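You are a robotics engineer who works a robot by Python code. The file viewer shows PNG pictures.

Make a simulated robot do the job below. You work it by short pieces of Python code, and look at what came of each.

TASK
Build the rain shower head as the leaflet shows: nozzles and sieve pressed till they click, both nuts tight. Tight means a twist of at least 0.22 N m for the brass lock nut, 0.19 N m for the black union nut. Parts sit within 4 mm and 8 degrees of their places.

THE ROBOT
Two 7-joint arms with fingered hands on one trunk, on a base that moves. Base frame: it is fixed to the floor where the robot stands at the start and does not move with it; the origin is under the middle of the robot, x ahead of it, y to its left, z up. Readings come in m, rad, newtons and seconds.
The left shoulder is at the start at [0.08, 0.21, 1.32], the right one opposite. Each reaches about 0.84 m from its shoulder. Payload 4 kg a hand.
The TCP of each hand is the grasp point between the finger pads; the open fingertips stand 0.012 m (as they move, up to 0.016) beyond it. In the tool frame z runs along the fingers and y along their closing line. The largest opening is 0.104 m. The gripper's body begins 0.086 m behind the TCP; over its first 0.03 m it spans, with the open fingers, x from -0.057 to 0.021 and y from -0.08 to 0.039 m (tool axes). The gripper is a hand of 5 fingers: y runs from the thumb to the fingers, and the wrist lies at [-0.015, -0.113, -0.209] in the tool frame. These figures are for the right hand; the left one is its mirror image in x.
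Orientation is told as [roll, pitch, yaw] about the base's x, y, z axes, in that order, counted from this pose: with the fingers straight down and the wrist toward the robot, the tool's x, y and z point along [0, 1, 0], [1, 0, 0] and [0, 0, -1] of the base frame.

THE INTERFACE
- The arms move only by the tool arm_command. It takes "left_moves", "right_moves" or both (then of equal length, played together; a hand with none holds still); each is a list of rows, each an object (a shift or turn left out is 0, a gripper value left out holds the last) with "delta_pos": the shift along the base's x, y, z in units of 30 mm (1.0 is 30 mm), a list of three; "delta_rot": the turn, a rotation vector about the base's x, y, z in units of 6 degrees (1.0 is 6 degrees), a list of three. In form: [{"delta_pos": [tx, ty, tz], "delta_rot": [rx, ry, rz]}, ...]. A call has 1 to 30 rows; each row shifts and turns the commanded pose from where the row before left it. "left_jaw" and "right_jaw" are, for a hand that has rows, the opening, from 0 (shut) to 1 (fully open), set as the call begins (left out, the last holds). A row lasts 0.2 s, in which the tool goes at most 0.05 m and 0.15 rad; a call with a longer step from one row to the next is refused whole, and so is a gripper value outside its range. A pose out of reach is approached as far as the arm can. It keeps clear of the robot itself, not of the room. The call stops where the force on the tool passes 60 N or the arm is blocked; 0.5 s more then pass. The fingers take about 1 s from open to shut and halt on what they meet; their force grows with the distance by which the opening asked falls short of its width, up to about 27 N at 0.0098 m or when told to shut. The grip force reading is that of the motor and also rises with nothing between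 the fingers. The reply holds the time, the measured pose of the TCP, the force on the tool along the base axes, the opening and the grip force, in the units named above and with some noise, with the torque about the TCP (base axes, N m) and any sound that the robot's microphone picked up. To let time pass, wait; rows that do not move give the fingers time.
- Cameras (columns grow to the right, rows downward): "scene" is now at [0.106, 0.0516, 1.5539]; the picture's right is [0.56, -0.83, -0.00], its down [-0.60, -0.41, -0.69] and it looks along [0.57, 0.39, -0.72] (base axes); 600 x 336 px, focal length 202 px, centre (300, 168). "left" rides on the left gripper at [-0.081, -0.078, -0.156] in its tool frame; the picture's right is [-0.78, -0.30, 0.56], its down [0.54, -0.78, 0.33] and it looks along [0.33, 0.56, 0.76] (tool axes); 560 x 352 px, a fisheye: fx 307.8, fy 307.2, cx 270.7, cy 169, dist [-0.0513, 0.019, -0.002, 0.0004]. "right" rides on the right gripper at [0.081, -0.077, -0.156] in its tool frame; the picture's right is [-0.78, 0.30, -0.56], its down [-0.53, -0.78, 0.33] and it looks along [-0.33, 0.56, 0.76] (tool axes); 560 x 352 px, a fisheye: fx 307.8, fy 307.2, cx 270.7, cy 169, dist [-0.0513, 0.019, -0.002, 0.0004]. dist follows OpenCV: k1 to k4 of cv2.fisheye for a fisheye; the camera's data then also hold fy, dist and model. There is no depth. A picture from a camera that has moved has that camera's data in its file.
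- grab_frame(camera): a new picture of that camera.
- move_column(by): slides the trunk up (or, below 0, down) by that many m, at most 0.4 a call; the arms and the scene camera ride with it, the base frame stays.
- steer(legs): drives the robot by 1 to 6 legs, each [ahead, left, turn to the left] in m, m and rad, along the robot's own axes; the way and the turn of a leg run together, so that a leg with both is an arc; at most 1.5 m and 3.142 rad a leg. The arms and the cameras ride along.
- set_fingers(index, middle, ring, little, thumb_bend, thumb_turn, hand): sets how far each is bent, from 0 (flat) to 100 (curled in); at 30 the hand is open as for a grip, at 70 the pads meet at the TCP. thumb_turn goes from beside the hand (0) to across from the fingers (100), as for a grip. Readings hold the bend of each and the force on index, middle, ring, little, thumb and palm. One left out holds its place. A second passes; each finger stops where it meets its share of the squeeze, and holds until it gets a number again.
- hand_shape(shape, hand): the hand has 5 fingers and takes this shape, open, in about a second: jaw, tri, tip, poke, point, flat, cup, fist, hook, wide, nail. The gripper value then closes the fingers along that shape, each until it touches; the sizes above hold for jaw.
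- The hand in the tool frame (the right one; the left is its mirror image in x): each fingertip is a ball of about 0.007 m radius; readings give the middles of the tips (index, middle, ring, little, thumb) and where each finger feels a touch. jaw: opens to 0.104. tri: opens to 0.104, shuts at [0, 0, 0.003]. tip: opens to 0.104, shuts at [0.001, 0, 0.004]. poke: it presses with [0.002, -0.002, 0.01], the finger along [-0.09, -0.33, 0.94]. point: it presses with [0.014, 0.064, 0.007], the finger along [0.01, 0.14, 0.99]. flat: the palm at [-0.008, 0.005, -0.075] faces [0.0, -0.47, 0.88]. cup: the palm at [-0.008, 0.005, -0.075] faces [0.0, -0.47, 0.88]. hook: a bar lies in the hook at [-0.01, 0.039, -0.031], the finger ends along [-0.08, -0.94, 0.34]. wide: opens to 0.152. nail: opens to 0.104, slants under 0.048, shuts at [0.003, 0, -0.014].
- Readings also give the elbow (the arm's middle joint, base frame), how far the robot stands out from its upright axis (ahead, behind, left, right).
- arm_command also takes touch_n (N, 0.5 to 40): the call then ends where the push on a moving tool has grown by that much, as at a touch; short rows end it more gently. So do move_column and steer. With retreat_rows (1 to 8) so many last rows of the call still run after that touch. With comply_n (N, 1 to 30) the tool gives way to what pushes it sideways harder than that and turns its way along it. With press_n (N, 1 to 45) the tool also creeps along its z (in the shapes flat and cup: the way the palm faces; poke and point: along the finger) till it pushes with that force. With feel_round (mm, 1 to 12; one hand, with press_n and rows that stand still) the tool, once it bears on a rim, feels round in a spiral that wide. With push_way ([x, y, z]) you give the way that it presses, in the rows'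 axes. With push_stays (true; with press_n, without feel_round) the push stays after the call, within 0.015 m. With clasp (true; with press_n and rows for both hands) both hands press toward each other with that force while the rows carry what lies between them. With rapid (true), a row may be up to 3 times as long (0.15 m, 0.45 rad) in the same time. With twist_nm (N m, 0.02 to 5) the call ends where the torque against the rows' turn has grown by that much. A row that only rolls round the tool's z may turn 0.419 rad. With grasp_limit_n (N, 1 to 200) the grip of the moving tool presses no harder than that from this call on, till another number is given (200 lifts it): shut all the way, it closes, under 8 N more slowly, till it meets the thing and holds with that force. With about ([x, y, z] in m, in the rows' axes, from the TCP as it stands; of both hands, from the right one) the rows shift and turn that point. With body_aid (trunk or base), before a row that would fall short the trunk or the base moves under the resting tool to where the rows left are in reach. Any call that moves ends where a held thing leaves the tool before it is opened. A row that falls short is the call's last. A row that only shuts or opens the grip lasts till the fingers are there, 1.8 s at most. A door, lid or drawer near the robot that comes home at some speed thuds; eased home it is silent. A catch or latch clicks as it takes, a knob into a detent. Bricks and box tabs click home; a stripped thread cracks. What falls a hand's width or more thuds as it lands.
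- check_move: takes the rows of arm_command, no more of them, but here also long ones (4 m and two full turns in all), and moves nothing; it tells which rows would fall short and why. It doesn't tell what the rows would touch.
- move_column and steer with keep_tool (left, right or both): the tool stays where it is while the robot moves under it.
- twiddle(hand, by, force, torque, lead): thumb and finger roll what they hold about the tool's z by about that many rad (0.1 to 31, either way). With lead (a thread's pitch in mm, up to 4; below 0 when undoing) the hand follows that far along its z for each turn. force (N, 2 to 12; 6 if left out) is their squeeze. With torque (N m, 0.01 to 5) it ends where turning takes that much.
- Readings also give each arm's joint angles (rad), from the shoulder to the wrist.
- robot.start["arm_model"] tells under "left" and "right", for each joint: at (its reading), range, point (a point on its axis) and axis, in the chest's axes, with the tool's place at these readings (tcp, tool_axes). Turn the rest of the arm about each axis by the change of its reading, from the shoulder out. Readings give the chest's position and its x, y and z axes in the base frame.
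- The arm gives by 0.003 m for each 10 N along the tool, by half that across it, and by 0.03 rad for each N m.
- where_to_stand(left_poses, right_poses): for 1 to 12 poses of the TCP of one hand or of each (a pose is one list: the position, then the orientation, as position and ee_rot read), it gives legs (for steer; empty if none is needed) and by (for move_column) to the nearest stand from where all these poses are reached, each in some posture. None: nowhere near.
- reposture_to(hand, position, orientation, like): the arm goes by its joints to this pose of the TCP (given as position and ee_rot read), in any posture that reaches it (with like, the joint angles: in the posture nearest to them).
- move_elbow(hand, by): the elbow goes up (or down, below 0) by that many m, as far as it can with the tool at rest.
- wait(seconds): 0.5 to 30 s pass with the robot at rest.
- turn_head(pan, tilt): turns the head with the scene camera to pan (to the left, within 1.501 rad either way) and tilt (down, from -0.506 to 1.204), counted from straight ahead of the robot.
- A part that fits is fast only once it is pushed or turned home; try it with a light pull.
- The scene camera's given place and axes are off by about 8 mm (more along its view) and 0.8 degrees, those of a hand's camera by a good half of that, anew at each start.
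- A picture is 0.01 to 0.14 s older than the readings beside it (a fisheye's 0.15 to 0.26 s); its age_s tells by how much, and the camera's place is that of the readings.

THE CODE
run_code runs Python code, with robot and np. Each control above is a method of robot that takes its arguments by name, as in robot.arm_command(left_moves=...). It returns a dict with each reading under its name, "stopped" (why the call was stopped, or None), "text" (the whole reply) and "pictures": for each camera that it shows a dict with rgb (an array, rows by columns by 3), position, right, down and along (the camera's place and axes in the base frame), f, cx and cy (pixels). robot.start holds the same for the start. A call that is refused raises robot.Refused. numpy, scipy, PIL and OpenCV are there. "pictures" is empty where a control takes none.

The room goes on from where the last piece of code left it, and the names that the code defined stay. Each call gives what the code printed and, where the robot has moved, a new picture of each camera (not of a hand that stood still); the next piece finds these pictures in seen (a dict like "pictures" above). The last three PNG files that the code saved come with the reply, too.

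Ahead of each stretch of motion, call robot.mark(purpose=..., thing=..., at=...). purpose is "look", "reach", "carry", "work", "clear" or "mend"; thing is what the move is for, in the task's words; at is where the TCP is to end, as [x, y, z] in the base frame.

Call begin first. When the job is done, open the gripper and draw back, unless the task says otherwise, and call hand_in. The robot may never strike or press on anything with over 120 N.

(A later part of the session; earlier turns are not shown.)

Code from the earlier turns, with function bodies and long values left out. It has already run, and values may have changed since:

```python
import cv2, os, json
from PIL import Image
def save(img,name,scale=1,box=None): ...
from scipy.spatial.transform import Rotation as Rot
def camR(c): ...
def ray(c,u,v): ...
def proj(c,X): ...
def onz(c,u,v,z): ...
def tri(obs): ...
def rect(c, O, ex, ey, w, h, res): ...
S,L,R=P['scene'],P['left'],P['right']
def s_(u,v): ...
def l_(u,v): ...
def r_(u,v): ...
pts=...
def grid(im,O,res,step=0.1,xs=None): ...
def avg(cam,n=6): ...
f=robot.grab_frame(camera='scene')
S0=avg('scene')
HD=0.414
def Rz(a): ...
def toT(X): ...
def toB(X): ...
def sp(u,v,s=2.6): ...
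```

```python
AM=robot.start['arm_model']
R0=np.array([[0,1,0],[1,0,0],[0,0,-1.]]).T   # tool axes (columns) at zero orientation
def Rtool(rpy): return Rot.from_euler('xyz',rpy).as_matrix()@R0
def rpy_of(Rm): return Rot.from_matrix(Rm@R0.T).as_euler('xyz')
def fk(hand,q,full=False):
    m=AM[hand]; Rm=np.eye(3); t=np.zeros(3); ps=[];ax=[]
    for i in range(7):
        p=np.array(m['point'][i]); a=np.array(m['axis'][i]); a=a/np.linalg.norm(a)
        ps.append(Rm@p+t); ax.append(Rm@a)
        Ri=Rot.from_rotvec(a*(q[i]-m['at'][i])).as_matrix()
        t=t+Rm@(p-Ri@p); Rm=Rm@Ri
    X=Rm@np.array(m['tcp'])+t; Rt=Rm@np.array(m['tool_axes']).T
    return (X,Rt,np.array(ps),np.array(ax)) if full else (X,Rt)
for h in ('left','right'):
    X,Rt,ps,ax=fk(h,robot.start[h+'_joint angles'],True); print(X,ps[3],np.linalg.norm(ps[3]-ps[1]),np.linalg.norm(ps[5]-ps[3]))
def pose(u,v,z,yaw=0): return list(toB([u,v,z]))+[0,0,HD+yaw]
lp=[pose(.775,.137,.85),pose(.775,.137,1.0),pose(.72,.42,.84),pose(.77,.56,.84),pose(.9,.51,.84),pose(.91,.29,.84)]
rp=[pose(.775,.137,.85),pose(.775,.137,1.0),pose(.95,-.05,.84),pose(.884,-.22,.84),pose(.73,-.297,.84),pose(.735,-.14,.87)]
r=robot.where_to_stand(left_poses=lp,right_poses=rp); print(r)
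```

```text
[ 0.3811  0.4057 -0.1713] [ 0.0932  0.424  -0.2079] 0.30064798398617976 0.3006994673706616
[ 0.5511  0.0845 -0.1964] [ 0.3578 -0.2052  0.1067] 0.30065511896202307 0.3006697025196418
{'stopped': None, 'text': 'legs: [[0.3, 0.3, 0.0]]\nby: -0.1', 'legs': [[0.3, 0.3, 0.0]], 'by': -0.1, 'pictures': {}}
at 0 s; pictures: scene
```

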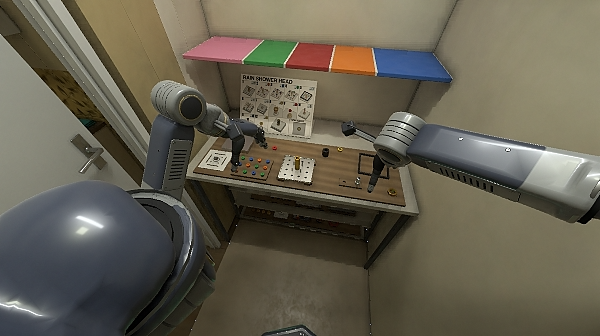

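```python
def ik(hand,X,Rt,q0,iters=100,elbow=None):
    q=np.array(q0,float); rg=np.array(AM[hand]['range'])
    for it in range(iters):
        x,r,ps,ax=fk(hand,q,True)
        e=np.r_[X-x,Rot.from_matrix(Rt@r.T).as_rotvec()*0.3]
        J=np.vstack([np.cross(ax,x-ps).T,ax.T*0.3])
        if np.linalg.norm(e)<2e-5: break
        dq=J.T@np.linalg.solve(J@J.T+1e-4*np.eye(6),e)
        dq*=min(1,0.3/np.abs(dq).max()); q=np.clip(q+dq,rg[:,0],rg[:,1])
    return q,np.linalg.norm(e)
def family(hand,X,Rt,q0,n=40,step=0.12):
    rg=np.array(AM[hand]['range']); q,e=ik(hand,X,Rt,q0); out=[]
    if e>1e-3: return out
    for sg in (1,-1):
        qq=q.copy(); prev=None
        for i in range(n):
            x,r,ps,ax=fk(hand,qq,True)
            out.append((np.minimum(qq-rg[:,0],rg[:,1]-qq).min(),qq.copy(),ps[3]))
            J=np.vstack([np.cross(ax,x-ps).T,ax.T*0.3]); nv=np.linalg.svd(J)[2][-1]
            if prev is None: nv*=sg
            elif nv@prev<0: nv=-nv
            prev=nv; qq,e=ik(hand,X,Rt,qq+nv*step,10)
            if e>1e-3 or np.minimum(qq-rg[:,0],rg[:,1]-qq).min()<0.005: break
    return out
for U,Z in ((0.30,1.32),(0.30,1.24),(0.26,1.26)):
  print('stand',U,Z)
  for h,l in (('left',[(.775,.137,.85),(.775,.137,1.0),(.72,.42,.84),(.77,.56,.84),(.9,.51,.84)]),('right',[(.775,.137,.85),(.775,.137,1.0),(.95,-.05,.84),(.884,-.22,.84),(.73,-.297,.84)])):
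    for p in l:
        X=np.array(p)-[U,0.14,Z]
        fam=family(h,X,R0,robot.start[h+'_joint angles'],n=25)
        if not fam: print(h,p,'none'); continue
        b=max(fam,key=lambda a:a[0]); print(h,p,'%.2f'%b[0],b[1].round(2),(b[2]+[U,.14,Z]).round(2))
```

```text
stand 0.3 1.32
left (0.775, 0.137, 0.85) 0.27 [ 1.6  -0.65 -1.58  1.4  -0.73 -0.8   0.12] [0.36 0.17 1.08]
left (0.775, 0.137, 1.0) 0.69 [ 0.26  1.44 -1.87  1.71  0.72 -1.31  1.68] [0.66 0.44 1.29]
left (0.72, 0.42, 0.84) 0.87 [-0.4  -0.15  0.66  1.7   0.28 -0.96 -0.31] [0.32 0.36 1.03]
left (0.77, 0.56, 0.84) 0.94 [ 0.91  0.28 -0.3   1.31  0.49 -1.07 -0.73] [0.41 0.4  1.03]
left (0.9, 0.51, 0.84) 0.87 [ 0.93  0.84 -1.34  0.9   0.87 -0.65 -0.02] [0.49 0.54 1.12]
right (0.775, 0.137, 0.85) 0.86 [-0.06  0.26 -0.69  1.4  -0.29 -1.15  0.82] [ 0.44 -0.08  1.03]
right (0.775, 0.137, 1.0) 0.70 [ 0.27  1.43 -1.87  1.72  0.72 -1.31  1.68] [ 0.66 -0.17  1.29]
right (0.95, -0.05, 0.84) 0.79 [ 0.47  1.04 -1.69  0.83  0.73 -0.6   0.81] [ 0.6  -0.21  1.17]
right (0.884, -0.22, 0.84) none
right (0.73, -0.297, 0.84) 0.35 [ 1.52  1.21 -2.19  1.4   1.02 -0.29  0.3 ] [ 0.38 -0.36  1.22]
stand 0.3 1.24
left (0.775, 0.137, 0.85) 0.72 [-1.09  0.34  0.62  1.6  -0.47 -1.28  0.44] [0.41 0.27 0.95]
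left (0.775, 0.137, 1.0) 0.55 [ 0.29  1.55 -1.67  1.78  0.88 -1.45  1.57] [0.66 0.45 1.24]
left (0.72, 0.42, 0.84) 0.65 [-0.36 -0.07  0.69  1.92  0.24 -1.25 -0.32] [0.34 0.35 0.94]
left (0.77, 0.56, 0.84) 0.74 [ 1.1   0.36 -0.54  1.52  0.52 -1.27 -0.54] [0.41 0.43 0.95]
left (0.9, 0.51, 0.84) 1.00 [ 0.86  0.73 -0.85  1.13  0.61 -1.01 -0.13] [0.49 0.5  1.01]
right (0.775, 0.137, 0.85) 0.70 [ 0.29  1.16 -1.86  1.6   0.47 -1.28  1.61] [ 0.64 -0.17  1.13]
right (0.775, 0.137, 1.0) 0.57 [ 0.29  1.6  -1.71  1.78  0.92 -1.41  1.59] [ 0.66 -0.18  1.25]
right (0.95, -0.05, 0.84) 1.02 [ 0.56  1.09 -1.54  1.06  0.71 -0.84  0.73] [ 0.59 -0.23  1.1 ]
right (0.884, -0.22, 0.84) 0.95 [ 0.91  0.68 -0.9   1.23  0.57 -1.04 -0.09] [ 0.47 -0.22  1.  ]
right (0.73, -0.297, 0.84) 0.36 [ 1.51  1.47 -2.21  1.6   1.11 -0.32  0.44] [ 0.38 -0.37  1.22]
stand 0.26 1.26
left (0.775, 0.137, 0.85) 0.84 [-1.03  0.44  0.68  1.42 -0.5  -1.16  0.37] [0.39 0.24 0.98]
left (0.775, 0.137, 1.0) 0.64 [ 0.27  1.52 -1.71  1.63  0.86 -1.34  1.49] [0.62 0.45 1.25]
left (0.72, 0.42, 0.84) 0.81 [ 0.14  0.05  0.18  1.75  0.2  -1.19 -0.34] [0.33 0.34 0.96]
left (0.77, 0.56, 0.84) 0.85 [ 0.97  0.44 -0.52  1.34  0.52 -1.15 -0.51] [0.39 0.45 0.98]
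left (0.9, 0.51, 0.84) 0.83 [ 0.75  0.85 -0.91  0.87  0.72 -0.86 -0.13] [0.49 0.51 1.05]
right (0.775, 0.137, 0.85) 0.81 [ 0.28  1.07 -1.76  1.42  0.43 -1.2   1.46] [ 0.59 -0.16  1.12]
right (0.775, 0.137, 1.0) 0.63 [ 0.28  1.47 -1.67  1.63  0.83 -1.37  1.45] [ 0.62 -0.17  1.23]
right (0.95, -0.05, 0.84) 0.72 [ 0.39  1.22 -1.77  0.76  1.02 -0.63  0.71] [ 0.59 -0.2   1.16]
right (0.884, -0.22, 0.84) none
right (0.73, -0.297, 0.84) 0.43 [ 1.44  1.32 -2.08  1.44  1.17 -0.41  0.28] [ 0.36 -0.36  1.2 ]
at 0 s; pictures: none, as the robot has not moved
```

```python
d=toB([0.29,0.145,0]); leg=Rz(-HD/2)@d*(HD/2)/np.sin(HD/2); print(d,leg)
robot.mark(purpose='reach',thing='work table with the shower head parts',at=list(d+Rz(HD)@np.array(robot.start['left_position'])))
r=robot.steer(legs=[[float(leg[0]),float(leg[1]),HD]]); print(r['text'])
r=robot.turn_head(pan=0.0,tilt=0.85); 
print(toT(list(r['robot x, y, heading'][:2])+[0]),r['robot x, y, heading'])
```

```text
[0.2072 0.2494 0.    ] [0.2558 0.203  0.    ]
clock: 2.0
left_position: [0.394, 0.7807, 1.1442]
left_ee_rot: [-0.005, 0.002, 0.416]
left_wrist_force: [-0.1, 0.5, -1.2]
left_torque: [-0.04, 0.01, -0.04]
left_grip_width: 0.1035
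left_gripper_force: 0.0
left_shape: jaw
left_bend: [30.0, 30.0, 30.0, 30.0, 30.0, 97.0]
left_finger forces: [0.0, 0.1, 0.0, 0.0, 0.0, 0.0]
left_fingertips: [[-0.0055, 0.0579, 0.0025], [0.0105, 0.0584, 0.0042], [0.0273, 0.0595, 0.0], [0.0429, 0.0567, -0.0193], [-0.0008, -0.0589, 0.0021]]
left_joint angles: [1.44, 0.852, -0.716, 2.023, 1.004, -1.848, -0.042]
left_elbow: [0.1177, 0.6737, 1.1114]
right_position: [0.6786, 0.5549, 1.1196]
right_ee_rot: [-0.003, 0.004, 0.412]
right_wrist_force: [0.3, 1.0, -1.1]
right_torque: [-0.05, 0.01, 0.05]
right_grip_width: 0.1038
right_gripper_force: 0.0
right_shape: jaw
right_bend: [30.0, 30.0, 30.0, 30.0, 30.0, 97.0]
right_finger forces: [0.0, 0.0, 0.0, 0.1, 0.0, 0.0]
right_fingertips: [[0.0059, 0.058, 0.003], [-0.0111, 0.0591, 0.0044], [-0.028, 0.0591, -0.0001], [-0.0426, 0.0566, -0.0192], [0.0002, -0.0592, 0.0023]]
right_joint angles: [-0.084, 1.911, -2.004, 1.297, 1.354, -1.136, 1.489]
right_elbow: [0.6176, 0.2056, 1.4254]
trunk travel left (down, up): [-0.695, 0.145]
robot x, y, heading: [0.2026, 0.2439, 0.415]
stands out: [0.634, 0.27, 0.504, 0.273]
chest position: [0.2095, 0.2563, 1.319]
chest axes: [[0.9148, 0.404, -0.0058], [-0.404, 0.9148, -0.005], [0.0032, 0.0069, 1.0]]
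head pan, tilt: [0.6, 0.806]
[0.2889 0.1451 0.    ] [0.2061, 0.2491, 0.421]
at 3 s; pictures: scene, right, left
```

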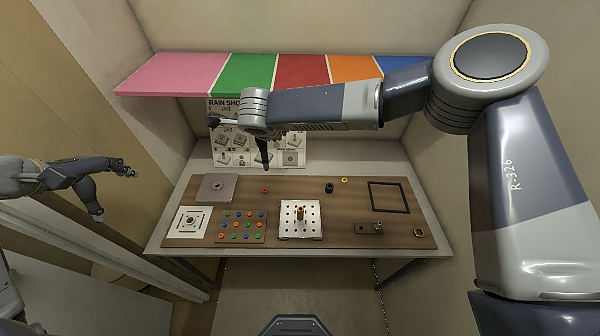

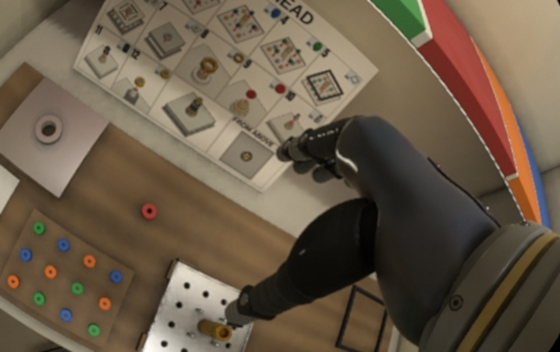

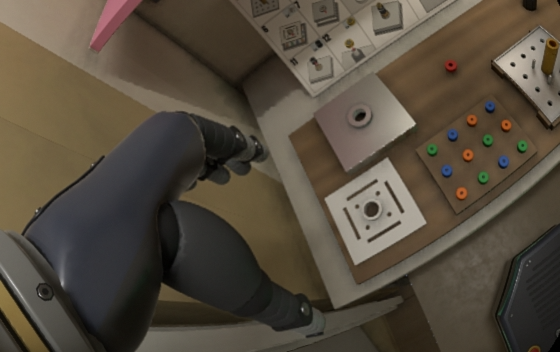

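```python
last=r
S1=avg('scene');L1=avg('left',8);R1=avg('right',8)
ST1=r
save(S1['rgb'],'a.png',5,(140,80,460,270))
save(R1['rgb'],'b.png',4,(0,0,400,240))
save(L1['rgb'],'c.png',4,(220,0,560,300))
```

```text
at 3 s; pictures: a.png, b.png, c.png
```

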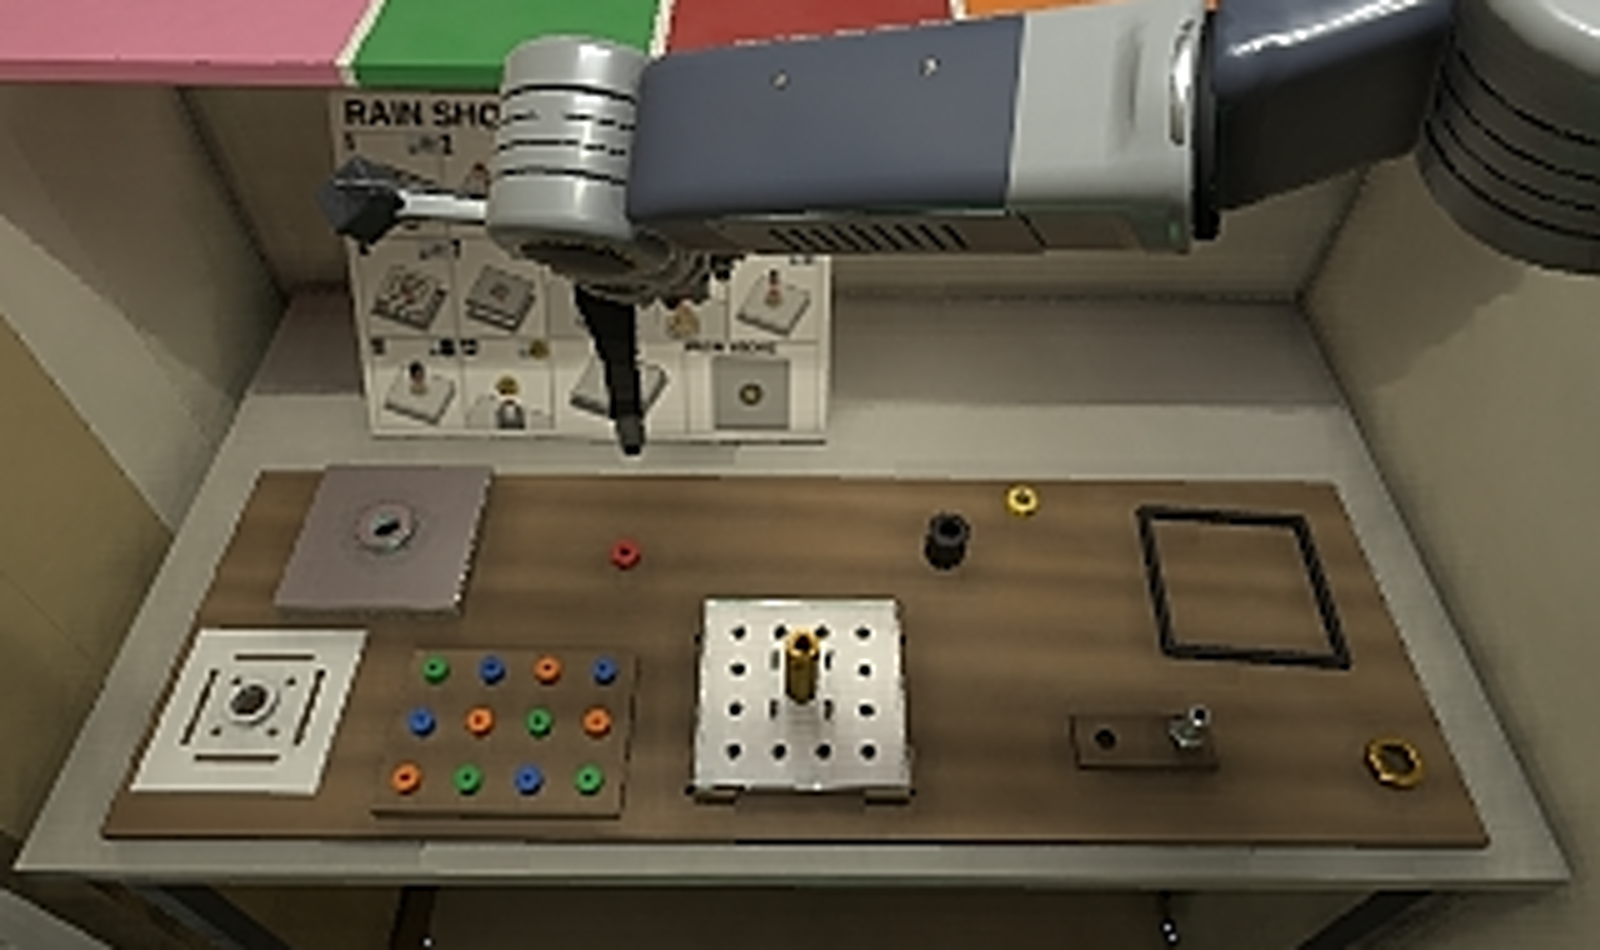

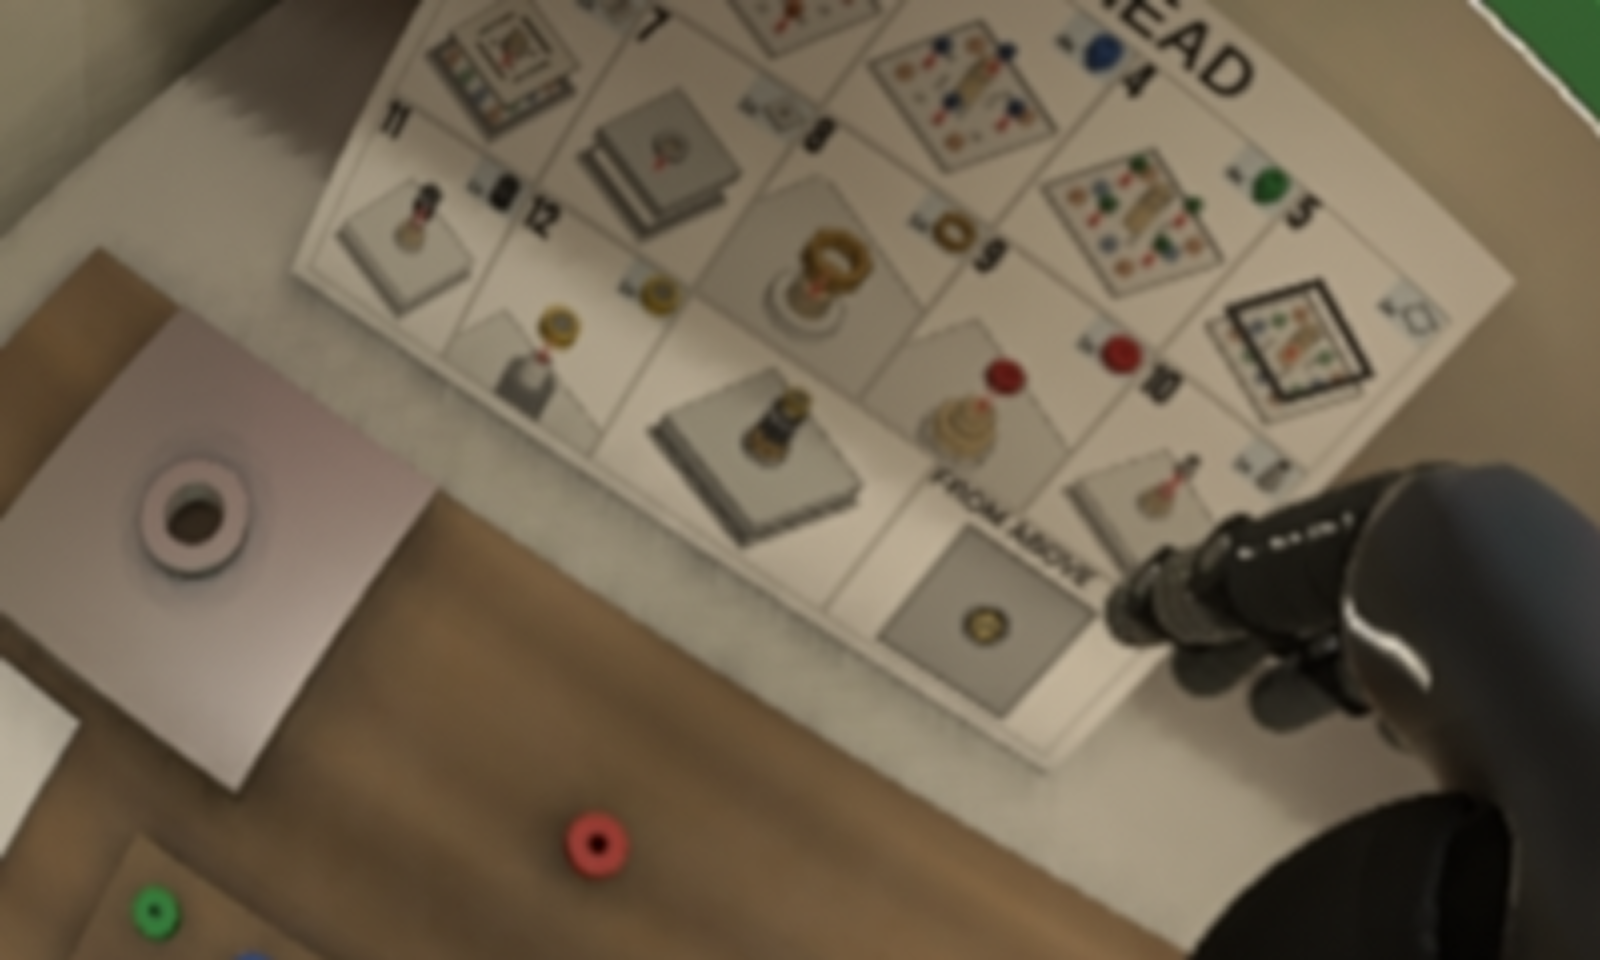

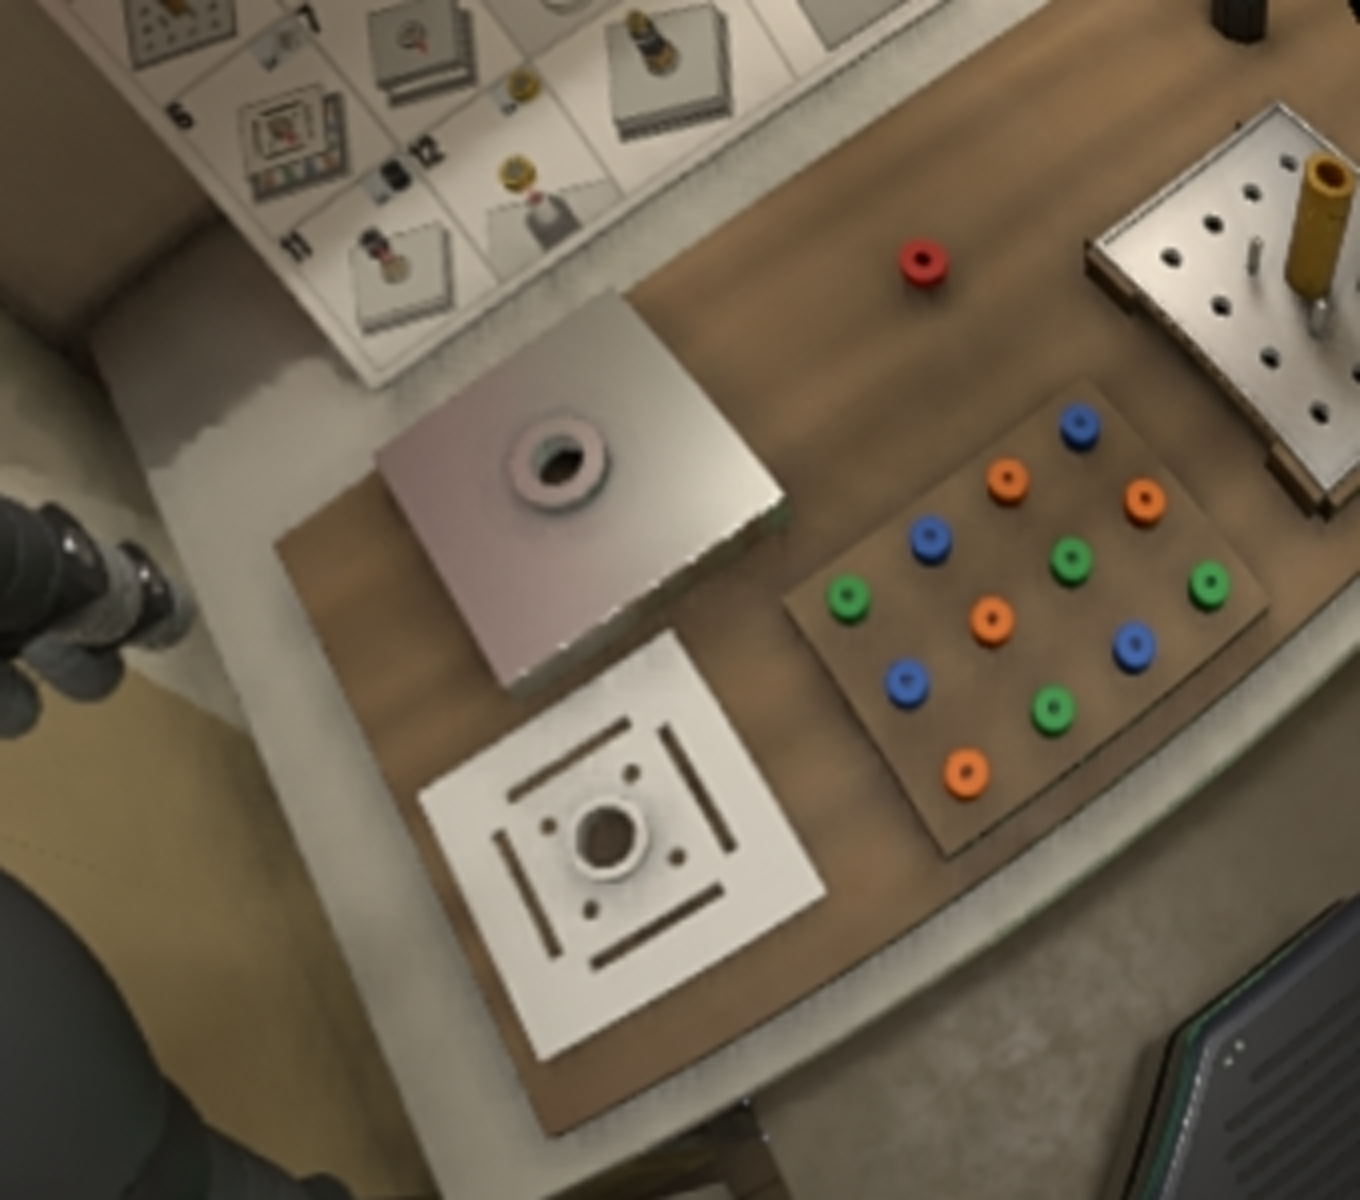

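```python
def px(c,u,v,s,x0=0,y0=0): return (c,x0+(u+.5)/s-.5,y0+(v+.5)/s-.5)
BL,e=tri([px(S1,372,437,5,140,80),px(R1,292,270,4),px(L1,374,388,4,220,0)]);print(toT(BL),e)
BR,e=tri([px(S1,828,441,5,140,80),px(R1,1047,770,4),l_(590,272)]);print(toT(BR),e)
TR,e=tri([px(R1,1514,282,4),s_(686,105),l_(306,76)]);print(toT(TR),e)
ex=(BR-BL)/np.linalg.norm(BR-BL); ey=BR-TR; ey-=ex*(ey@ex); Hh=np.linalg.norm(ey); ey/=Hh; Ww=np.linalg.norm(BR-BL); print(Ww,Hh)
LEAF=(BL-ey*Hh,ex,ey,Ww,Hh)
def leaf(c,res=0.0003): return rect(c,LEAF[0]-ex*.01-ey*.01,LEAF[1],LEAF[2],Ww+.02,Hh+.02,res)
def stretch(im,lo=0.5,hi=99.7):
    a,b=np.percentile(im[im.sum(-1)>0],[lo,hi]); return np.clip((im.astype(float)-a)/(b-a)*255,0,255).astype(np.uint8)
Image.fromarray(stretch(leaf(R1))).save('a.png')
Image.fromarray(stretch(leaf(L1))).save('b.png')
Image.fromarray(stretch(leaf(L))).save('c.png')
```

```text
[1.0175 0.5288 0.8491] [[2.2, 1.0], [-4.1, -2.2], [-1.7, -1.9]]
[1.0397 0.117  0.8225] [[0.4, 0.4], [-0.4, -0.4], [-0.9, -0.1]]
[1.1896 0.1167 1.0871] [[2.0, -3.1], [-0.3, 1.9], [-0.6, -1.3]]
0.4132936710919198 0.30398440269861654
at 3 s; pictures: a.png, b.png, c.png
```

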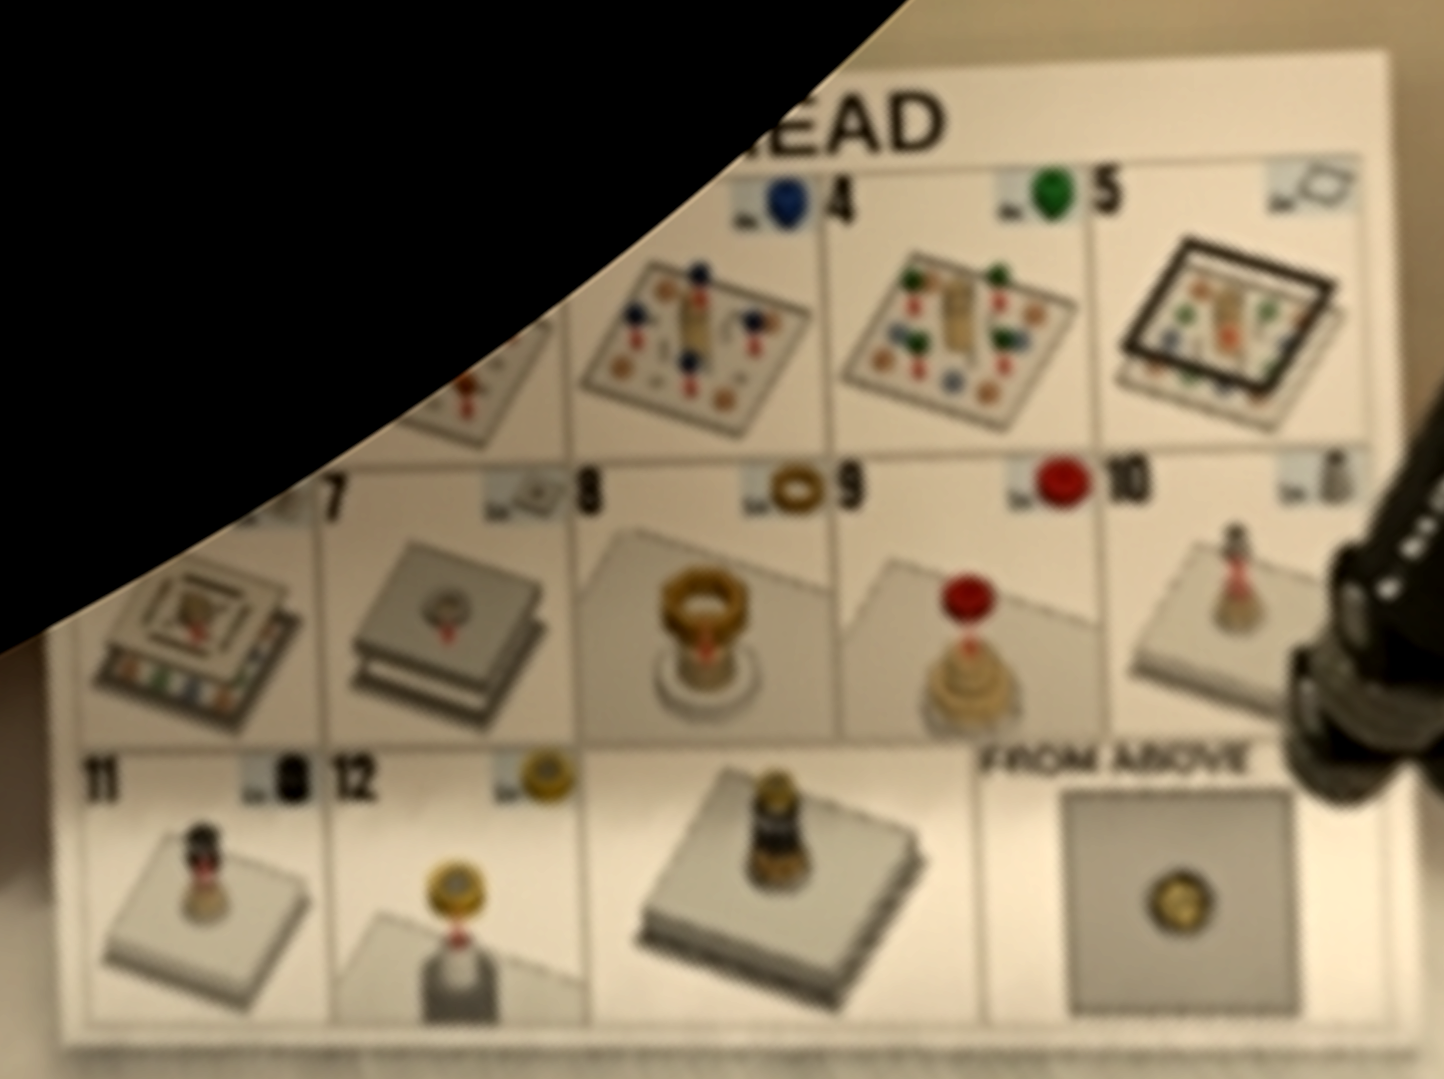

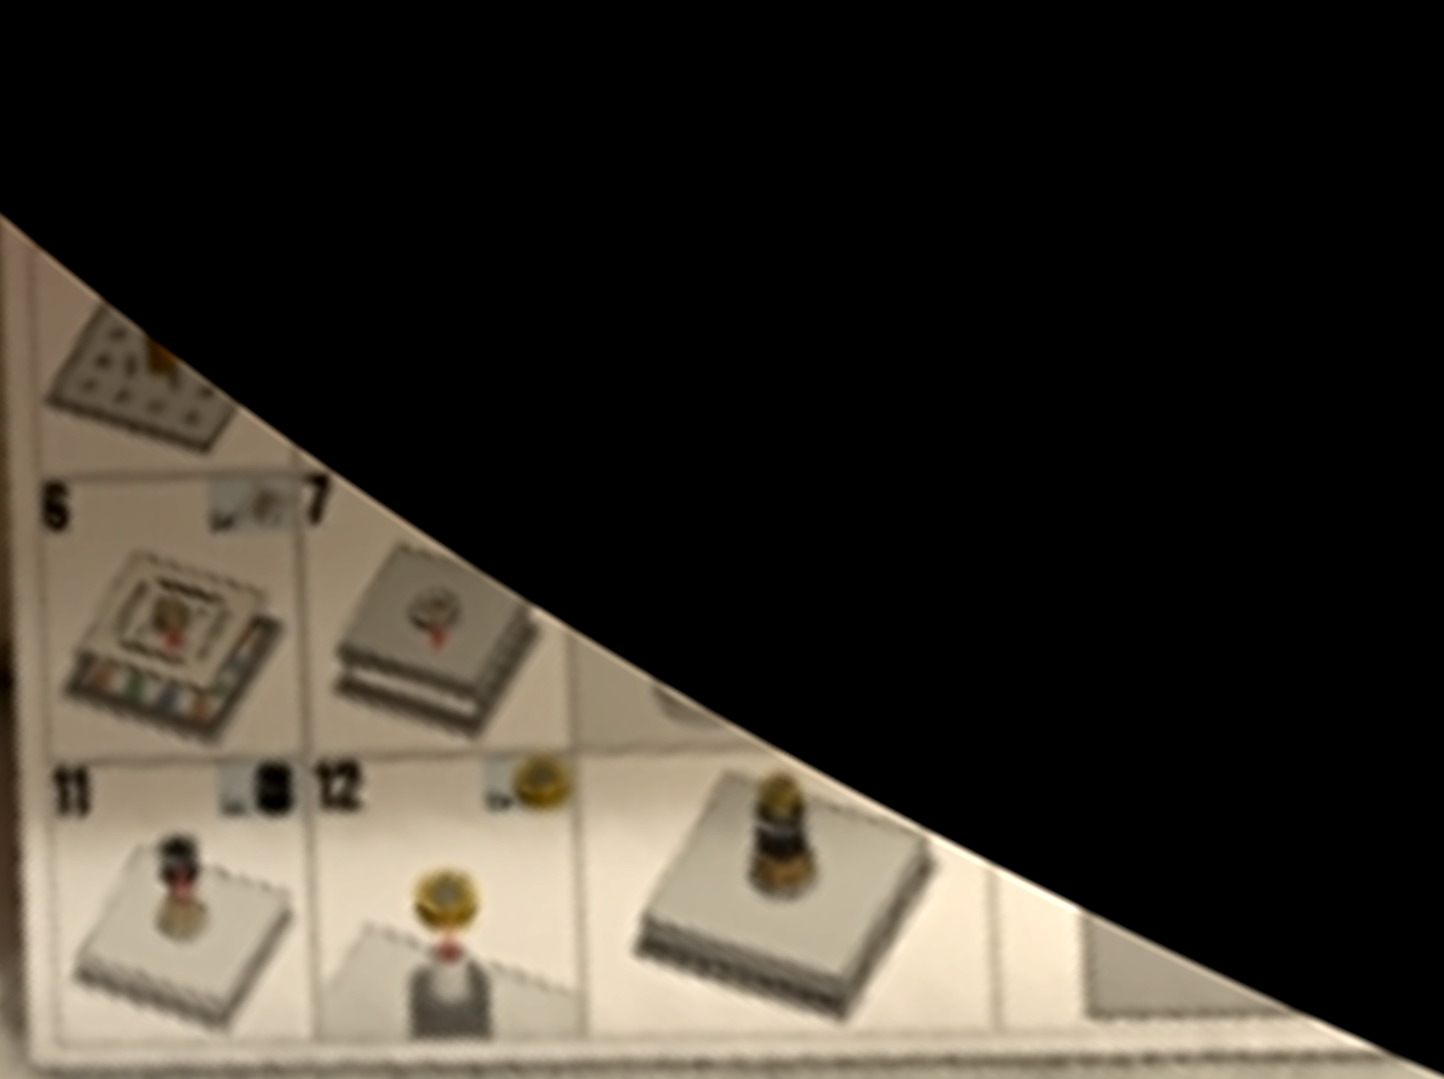

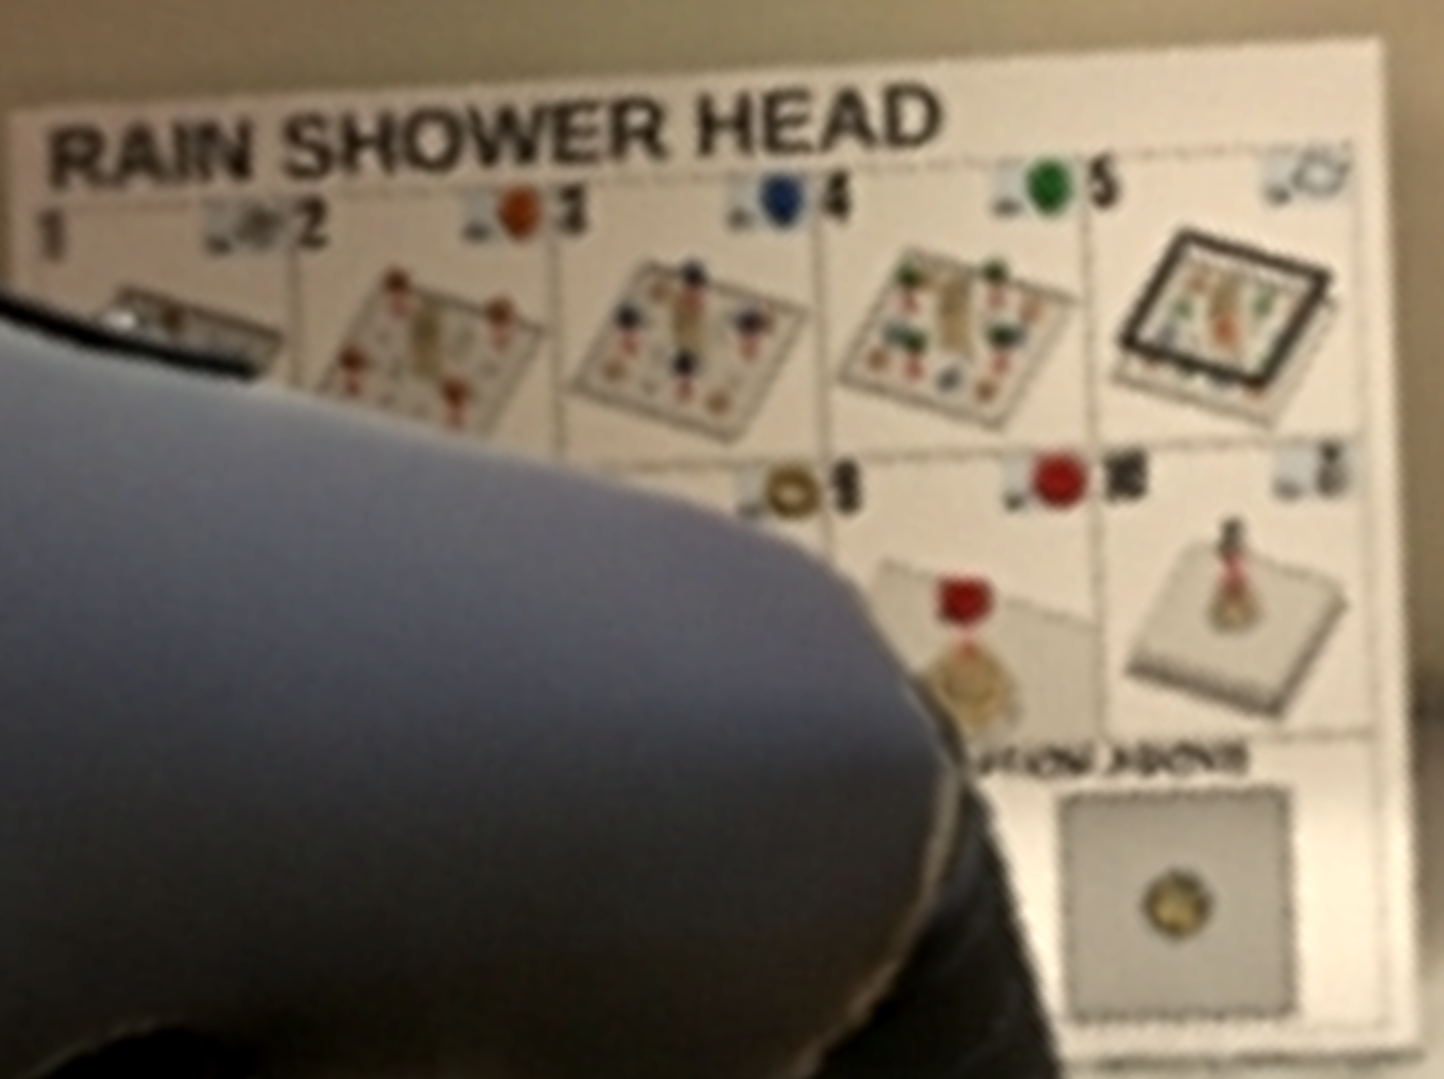

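```python
fr=[robot.grab_frame(camera='left')['pictures']['left'] for i in range(4)]
for p in fr: print(p['position'],p['along'],p['right'])
print(last['left_position'],last['left_ee_rot'])
def topview(c,u0,u1,v0,v1,z,res=0.0003):
    return rect(c,toB([u1,v1,z]),toB([0,-1,0]),toB([-1,0,0]),v1-v0,u1-u0,res)
def tgrid(im,u1,v1,res,step=0.02):
    im=im.copy();H,W=im.shape[:2]
    for x in np.arange(np.floor(u1/step)*step,u1-H*res,-step):
        r_=int((u1-x)/res); cv2.line(im,(0,r_),(14,r_),(0,255,255),1); cv2.putText(im,'%.2f'%x,(16,r_+4),0,0.4,(0,255,255),1)
    for y in np.arange(np.floor(v1/step)*step,v1-W*res,-step):
        cc=int((v1-y)/res); cv2.line(im,(cc,0),(cc,14),(0,255,255),1); cv2.putText(im,'%.2f'%y,(cc-14,26),0,0.4,(0,255,255),1)
    return im
for n,c in (('a',L1),('b',R1),('c',S1)):
    Image.fromarray(tgrid(topview(c,0.66,1.0,0.02,0.66,0.845,0.0004),1.0,0.66,0.0004)).save(n+'.png')
```

```text
[0.355  0.6729 1.3003] [ 0.3735  0.5268 -0.7635] [ 0.0408 -0.8316 -0.5538]
[0.355  0.6729 1.3003] [ 0.3735  0.5268 -0.7635] [ 0.0408 -0.8316 -0.5538]
[0.355  0.6729 1.3003] [ 0.3735  0.5268 -0.7635] [ 0.0408 -0.8316 -0.5538]
[0.355  0.6729 1.3003] [ 0.3735  0.5268 -0.7635] [ 0.0408 -0.8316 -0.5538]
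[0.3938, 0.7761, 1.1445] [-0.002, 0.002, 0.415]
at 3 s; pictures: a.png, b.png, c.png
```

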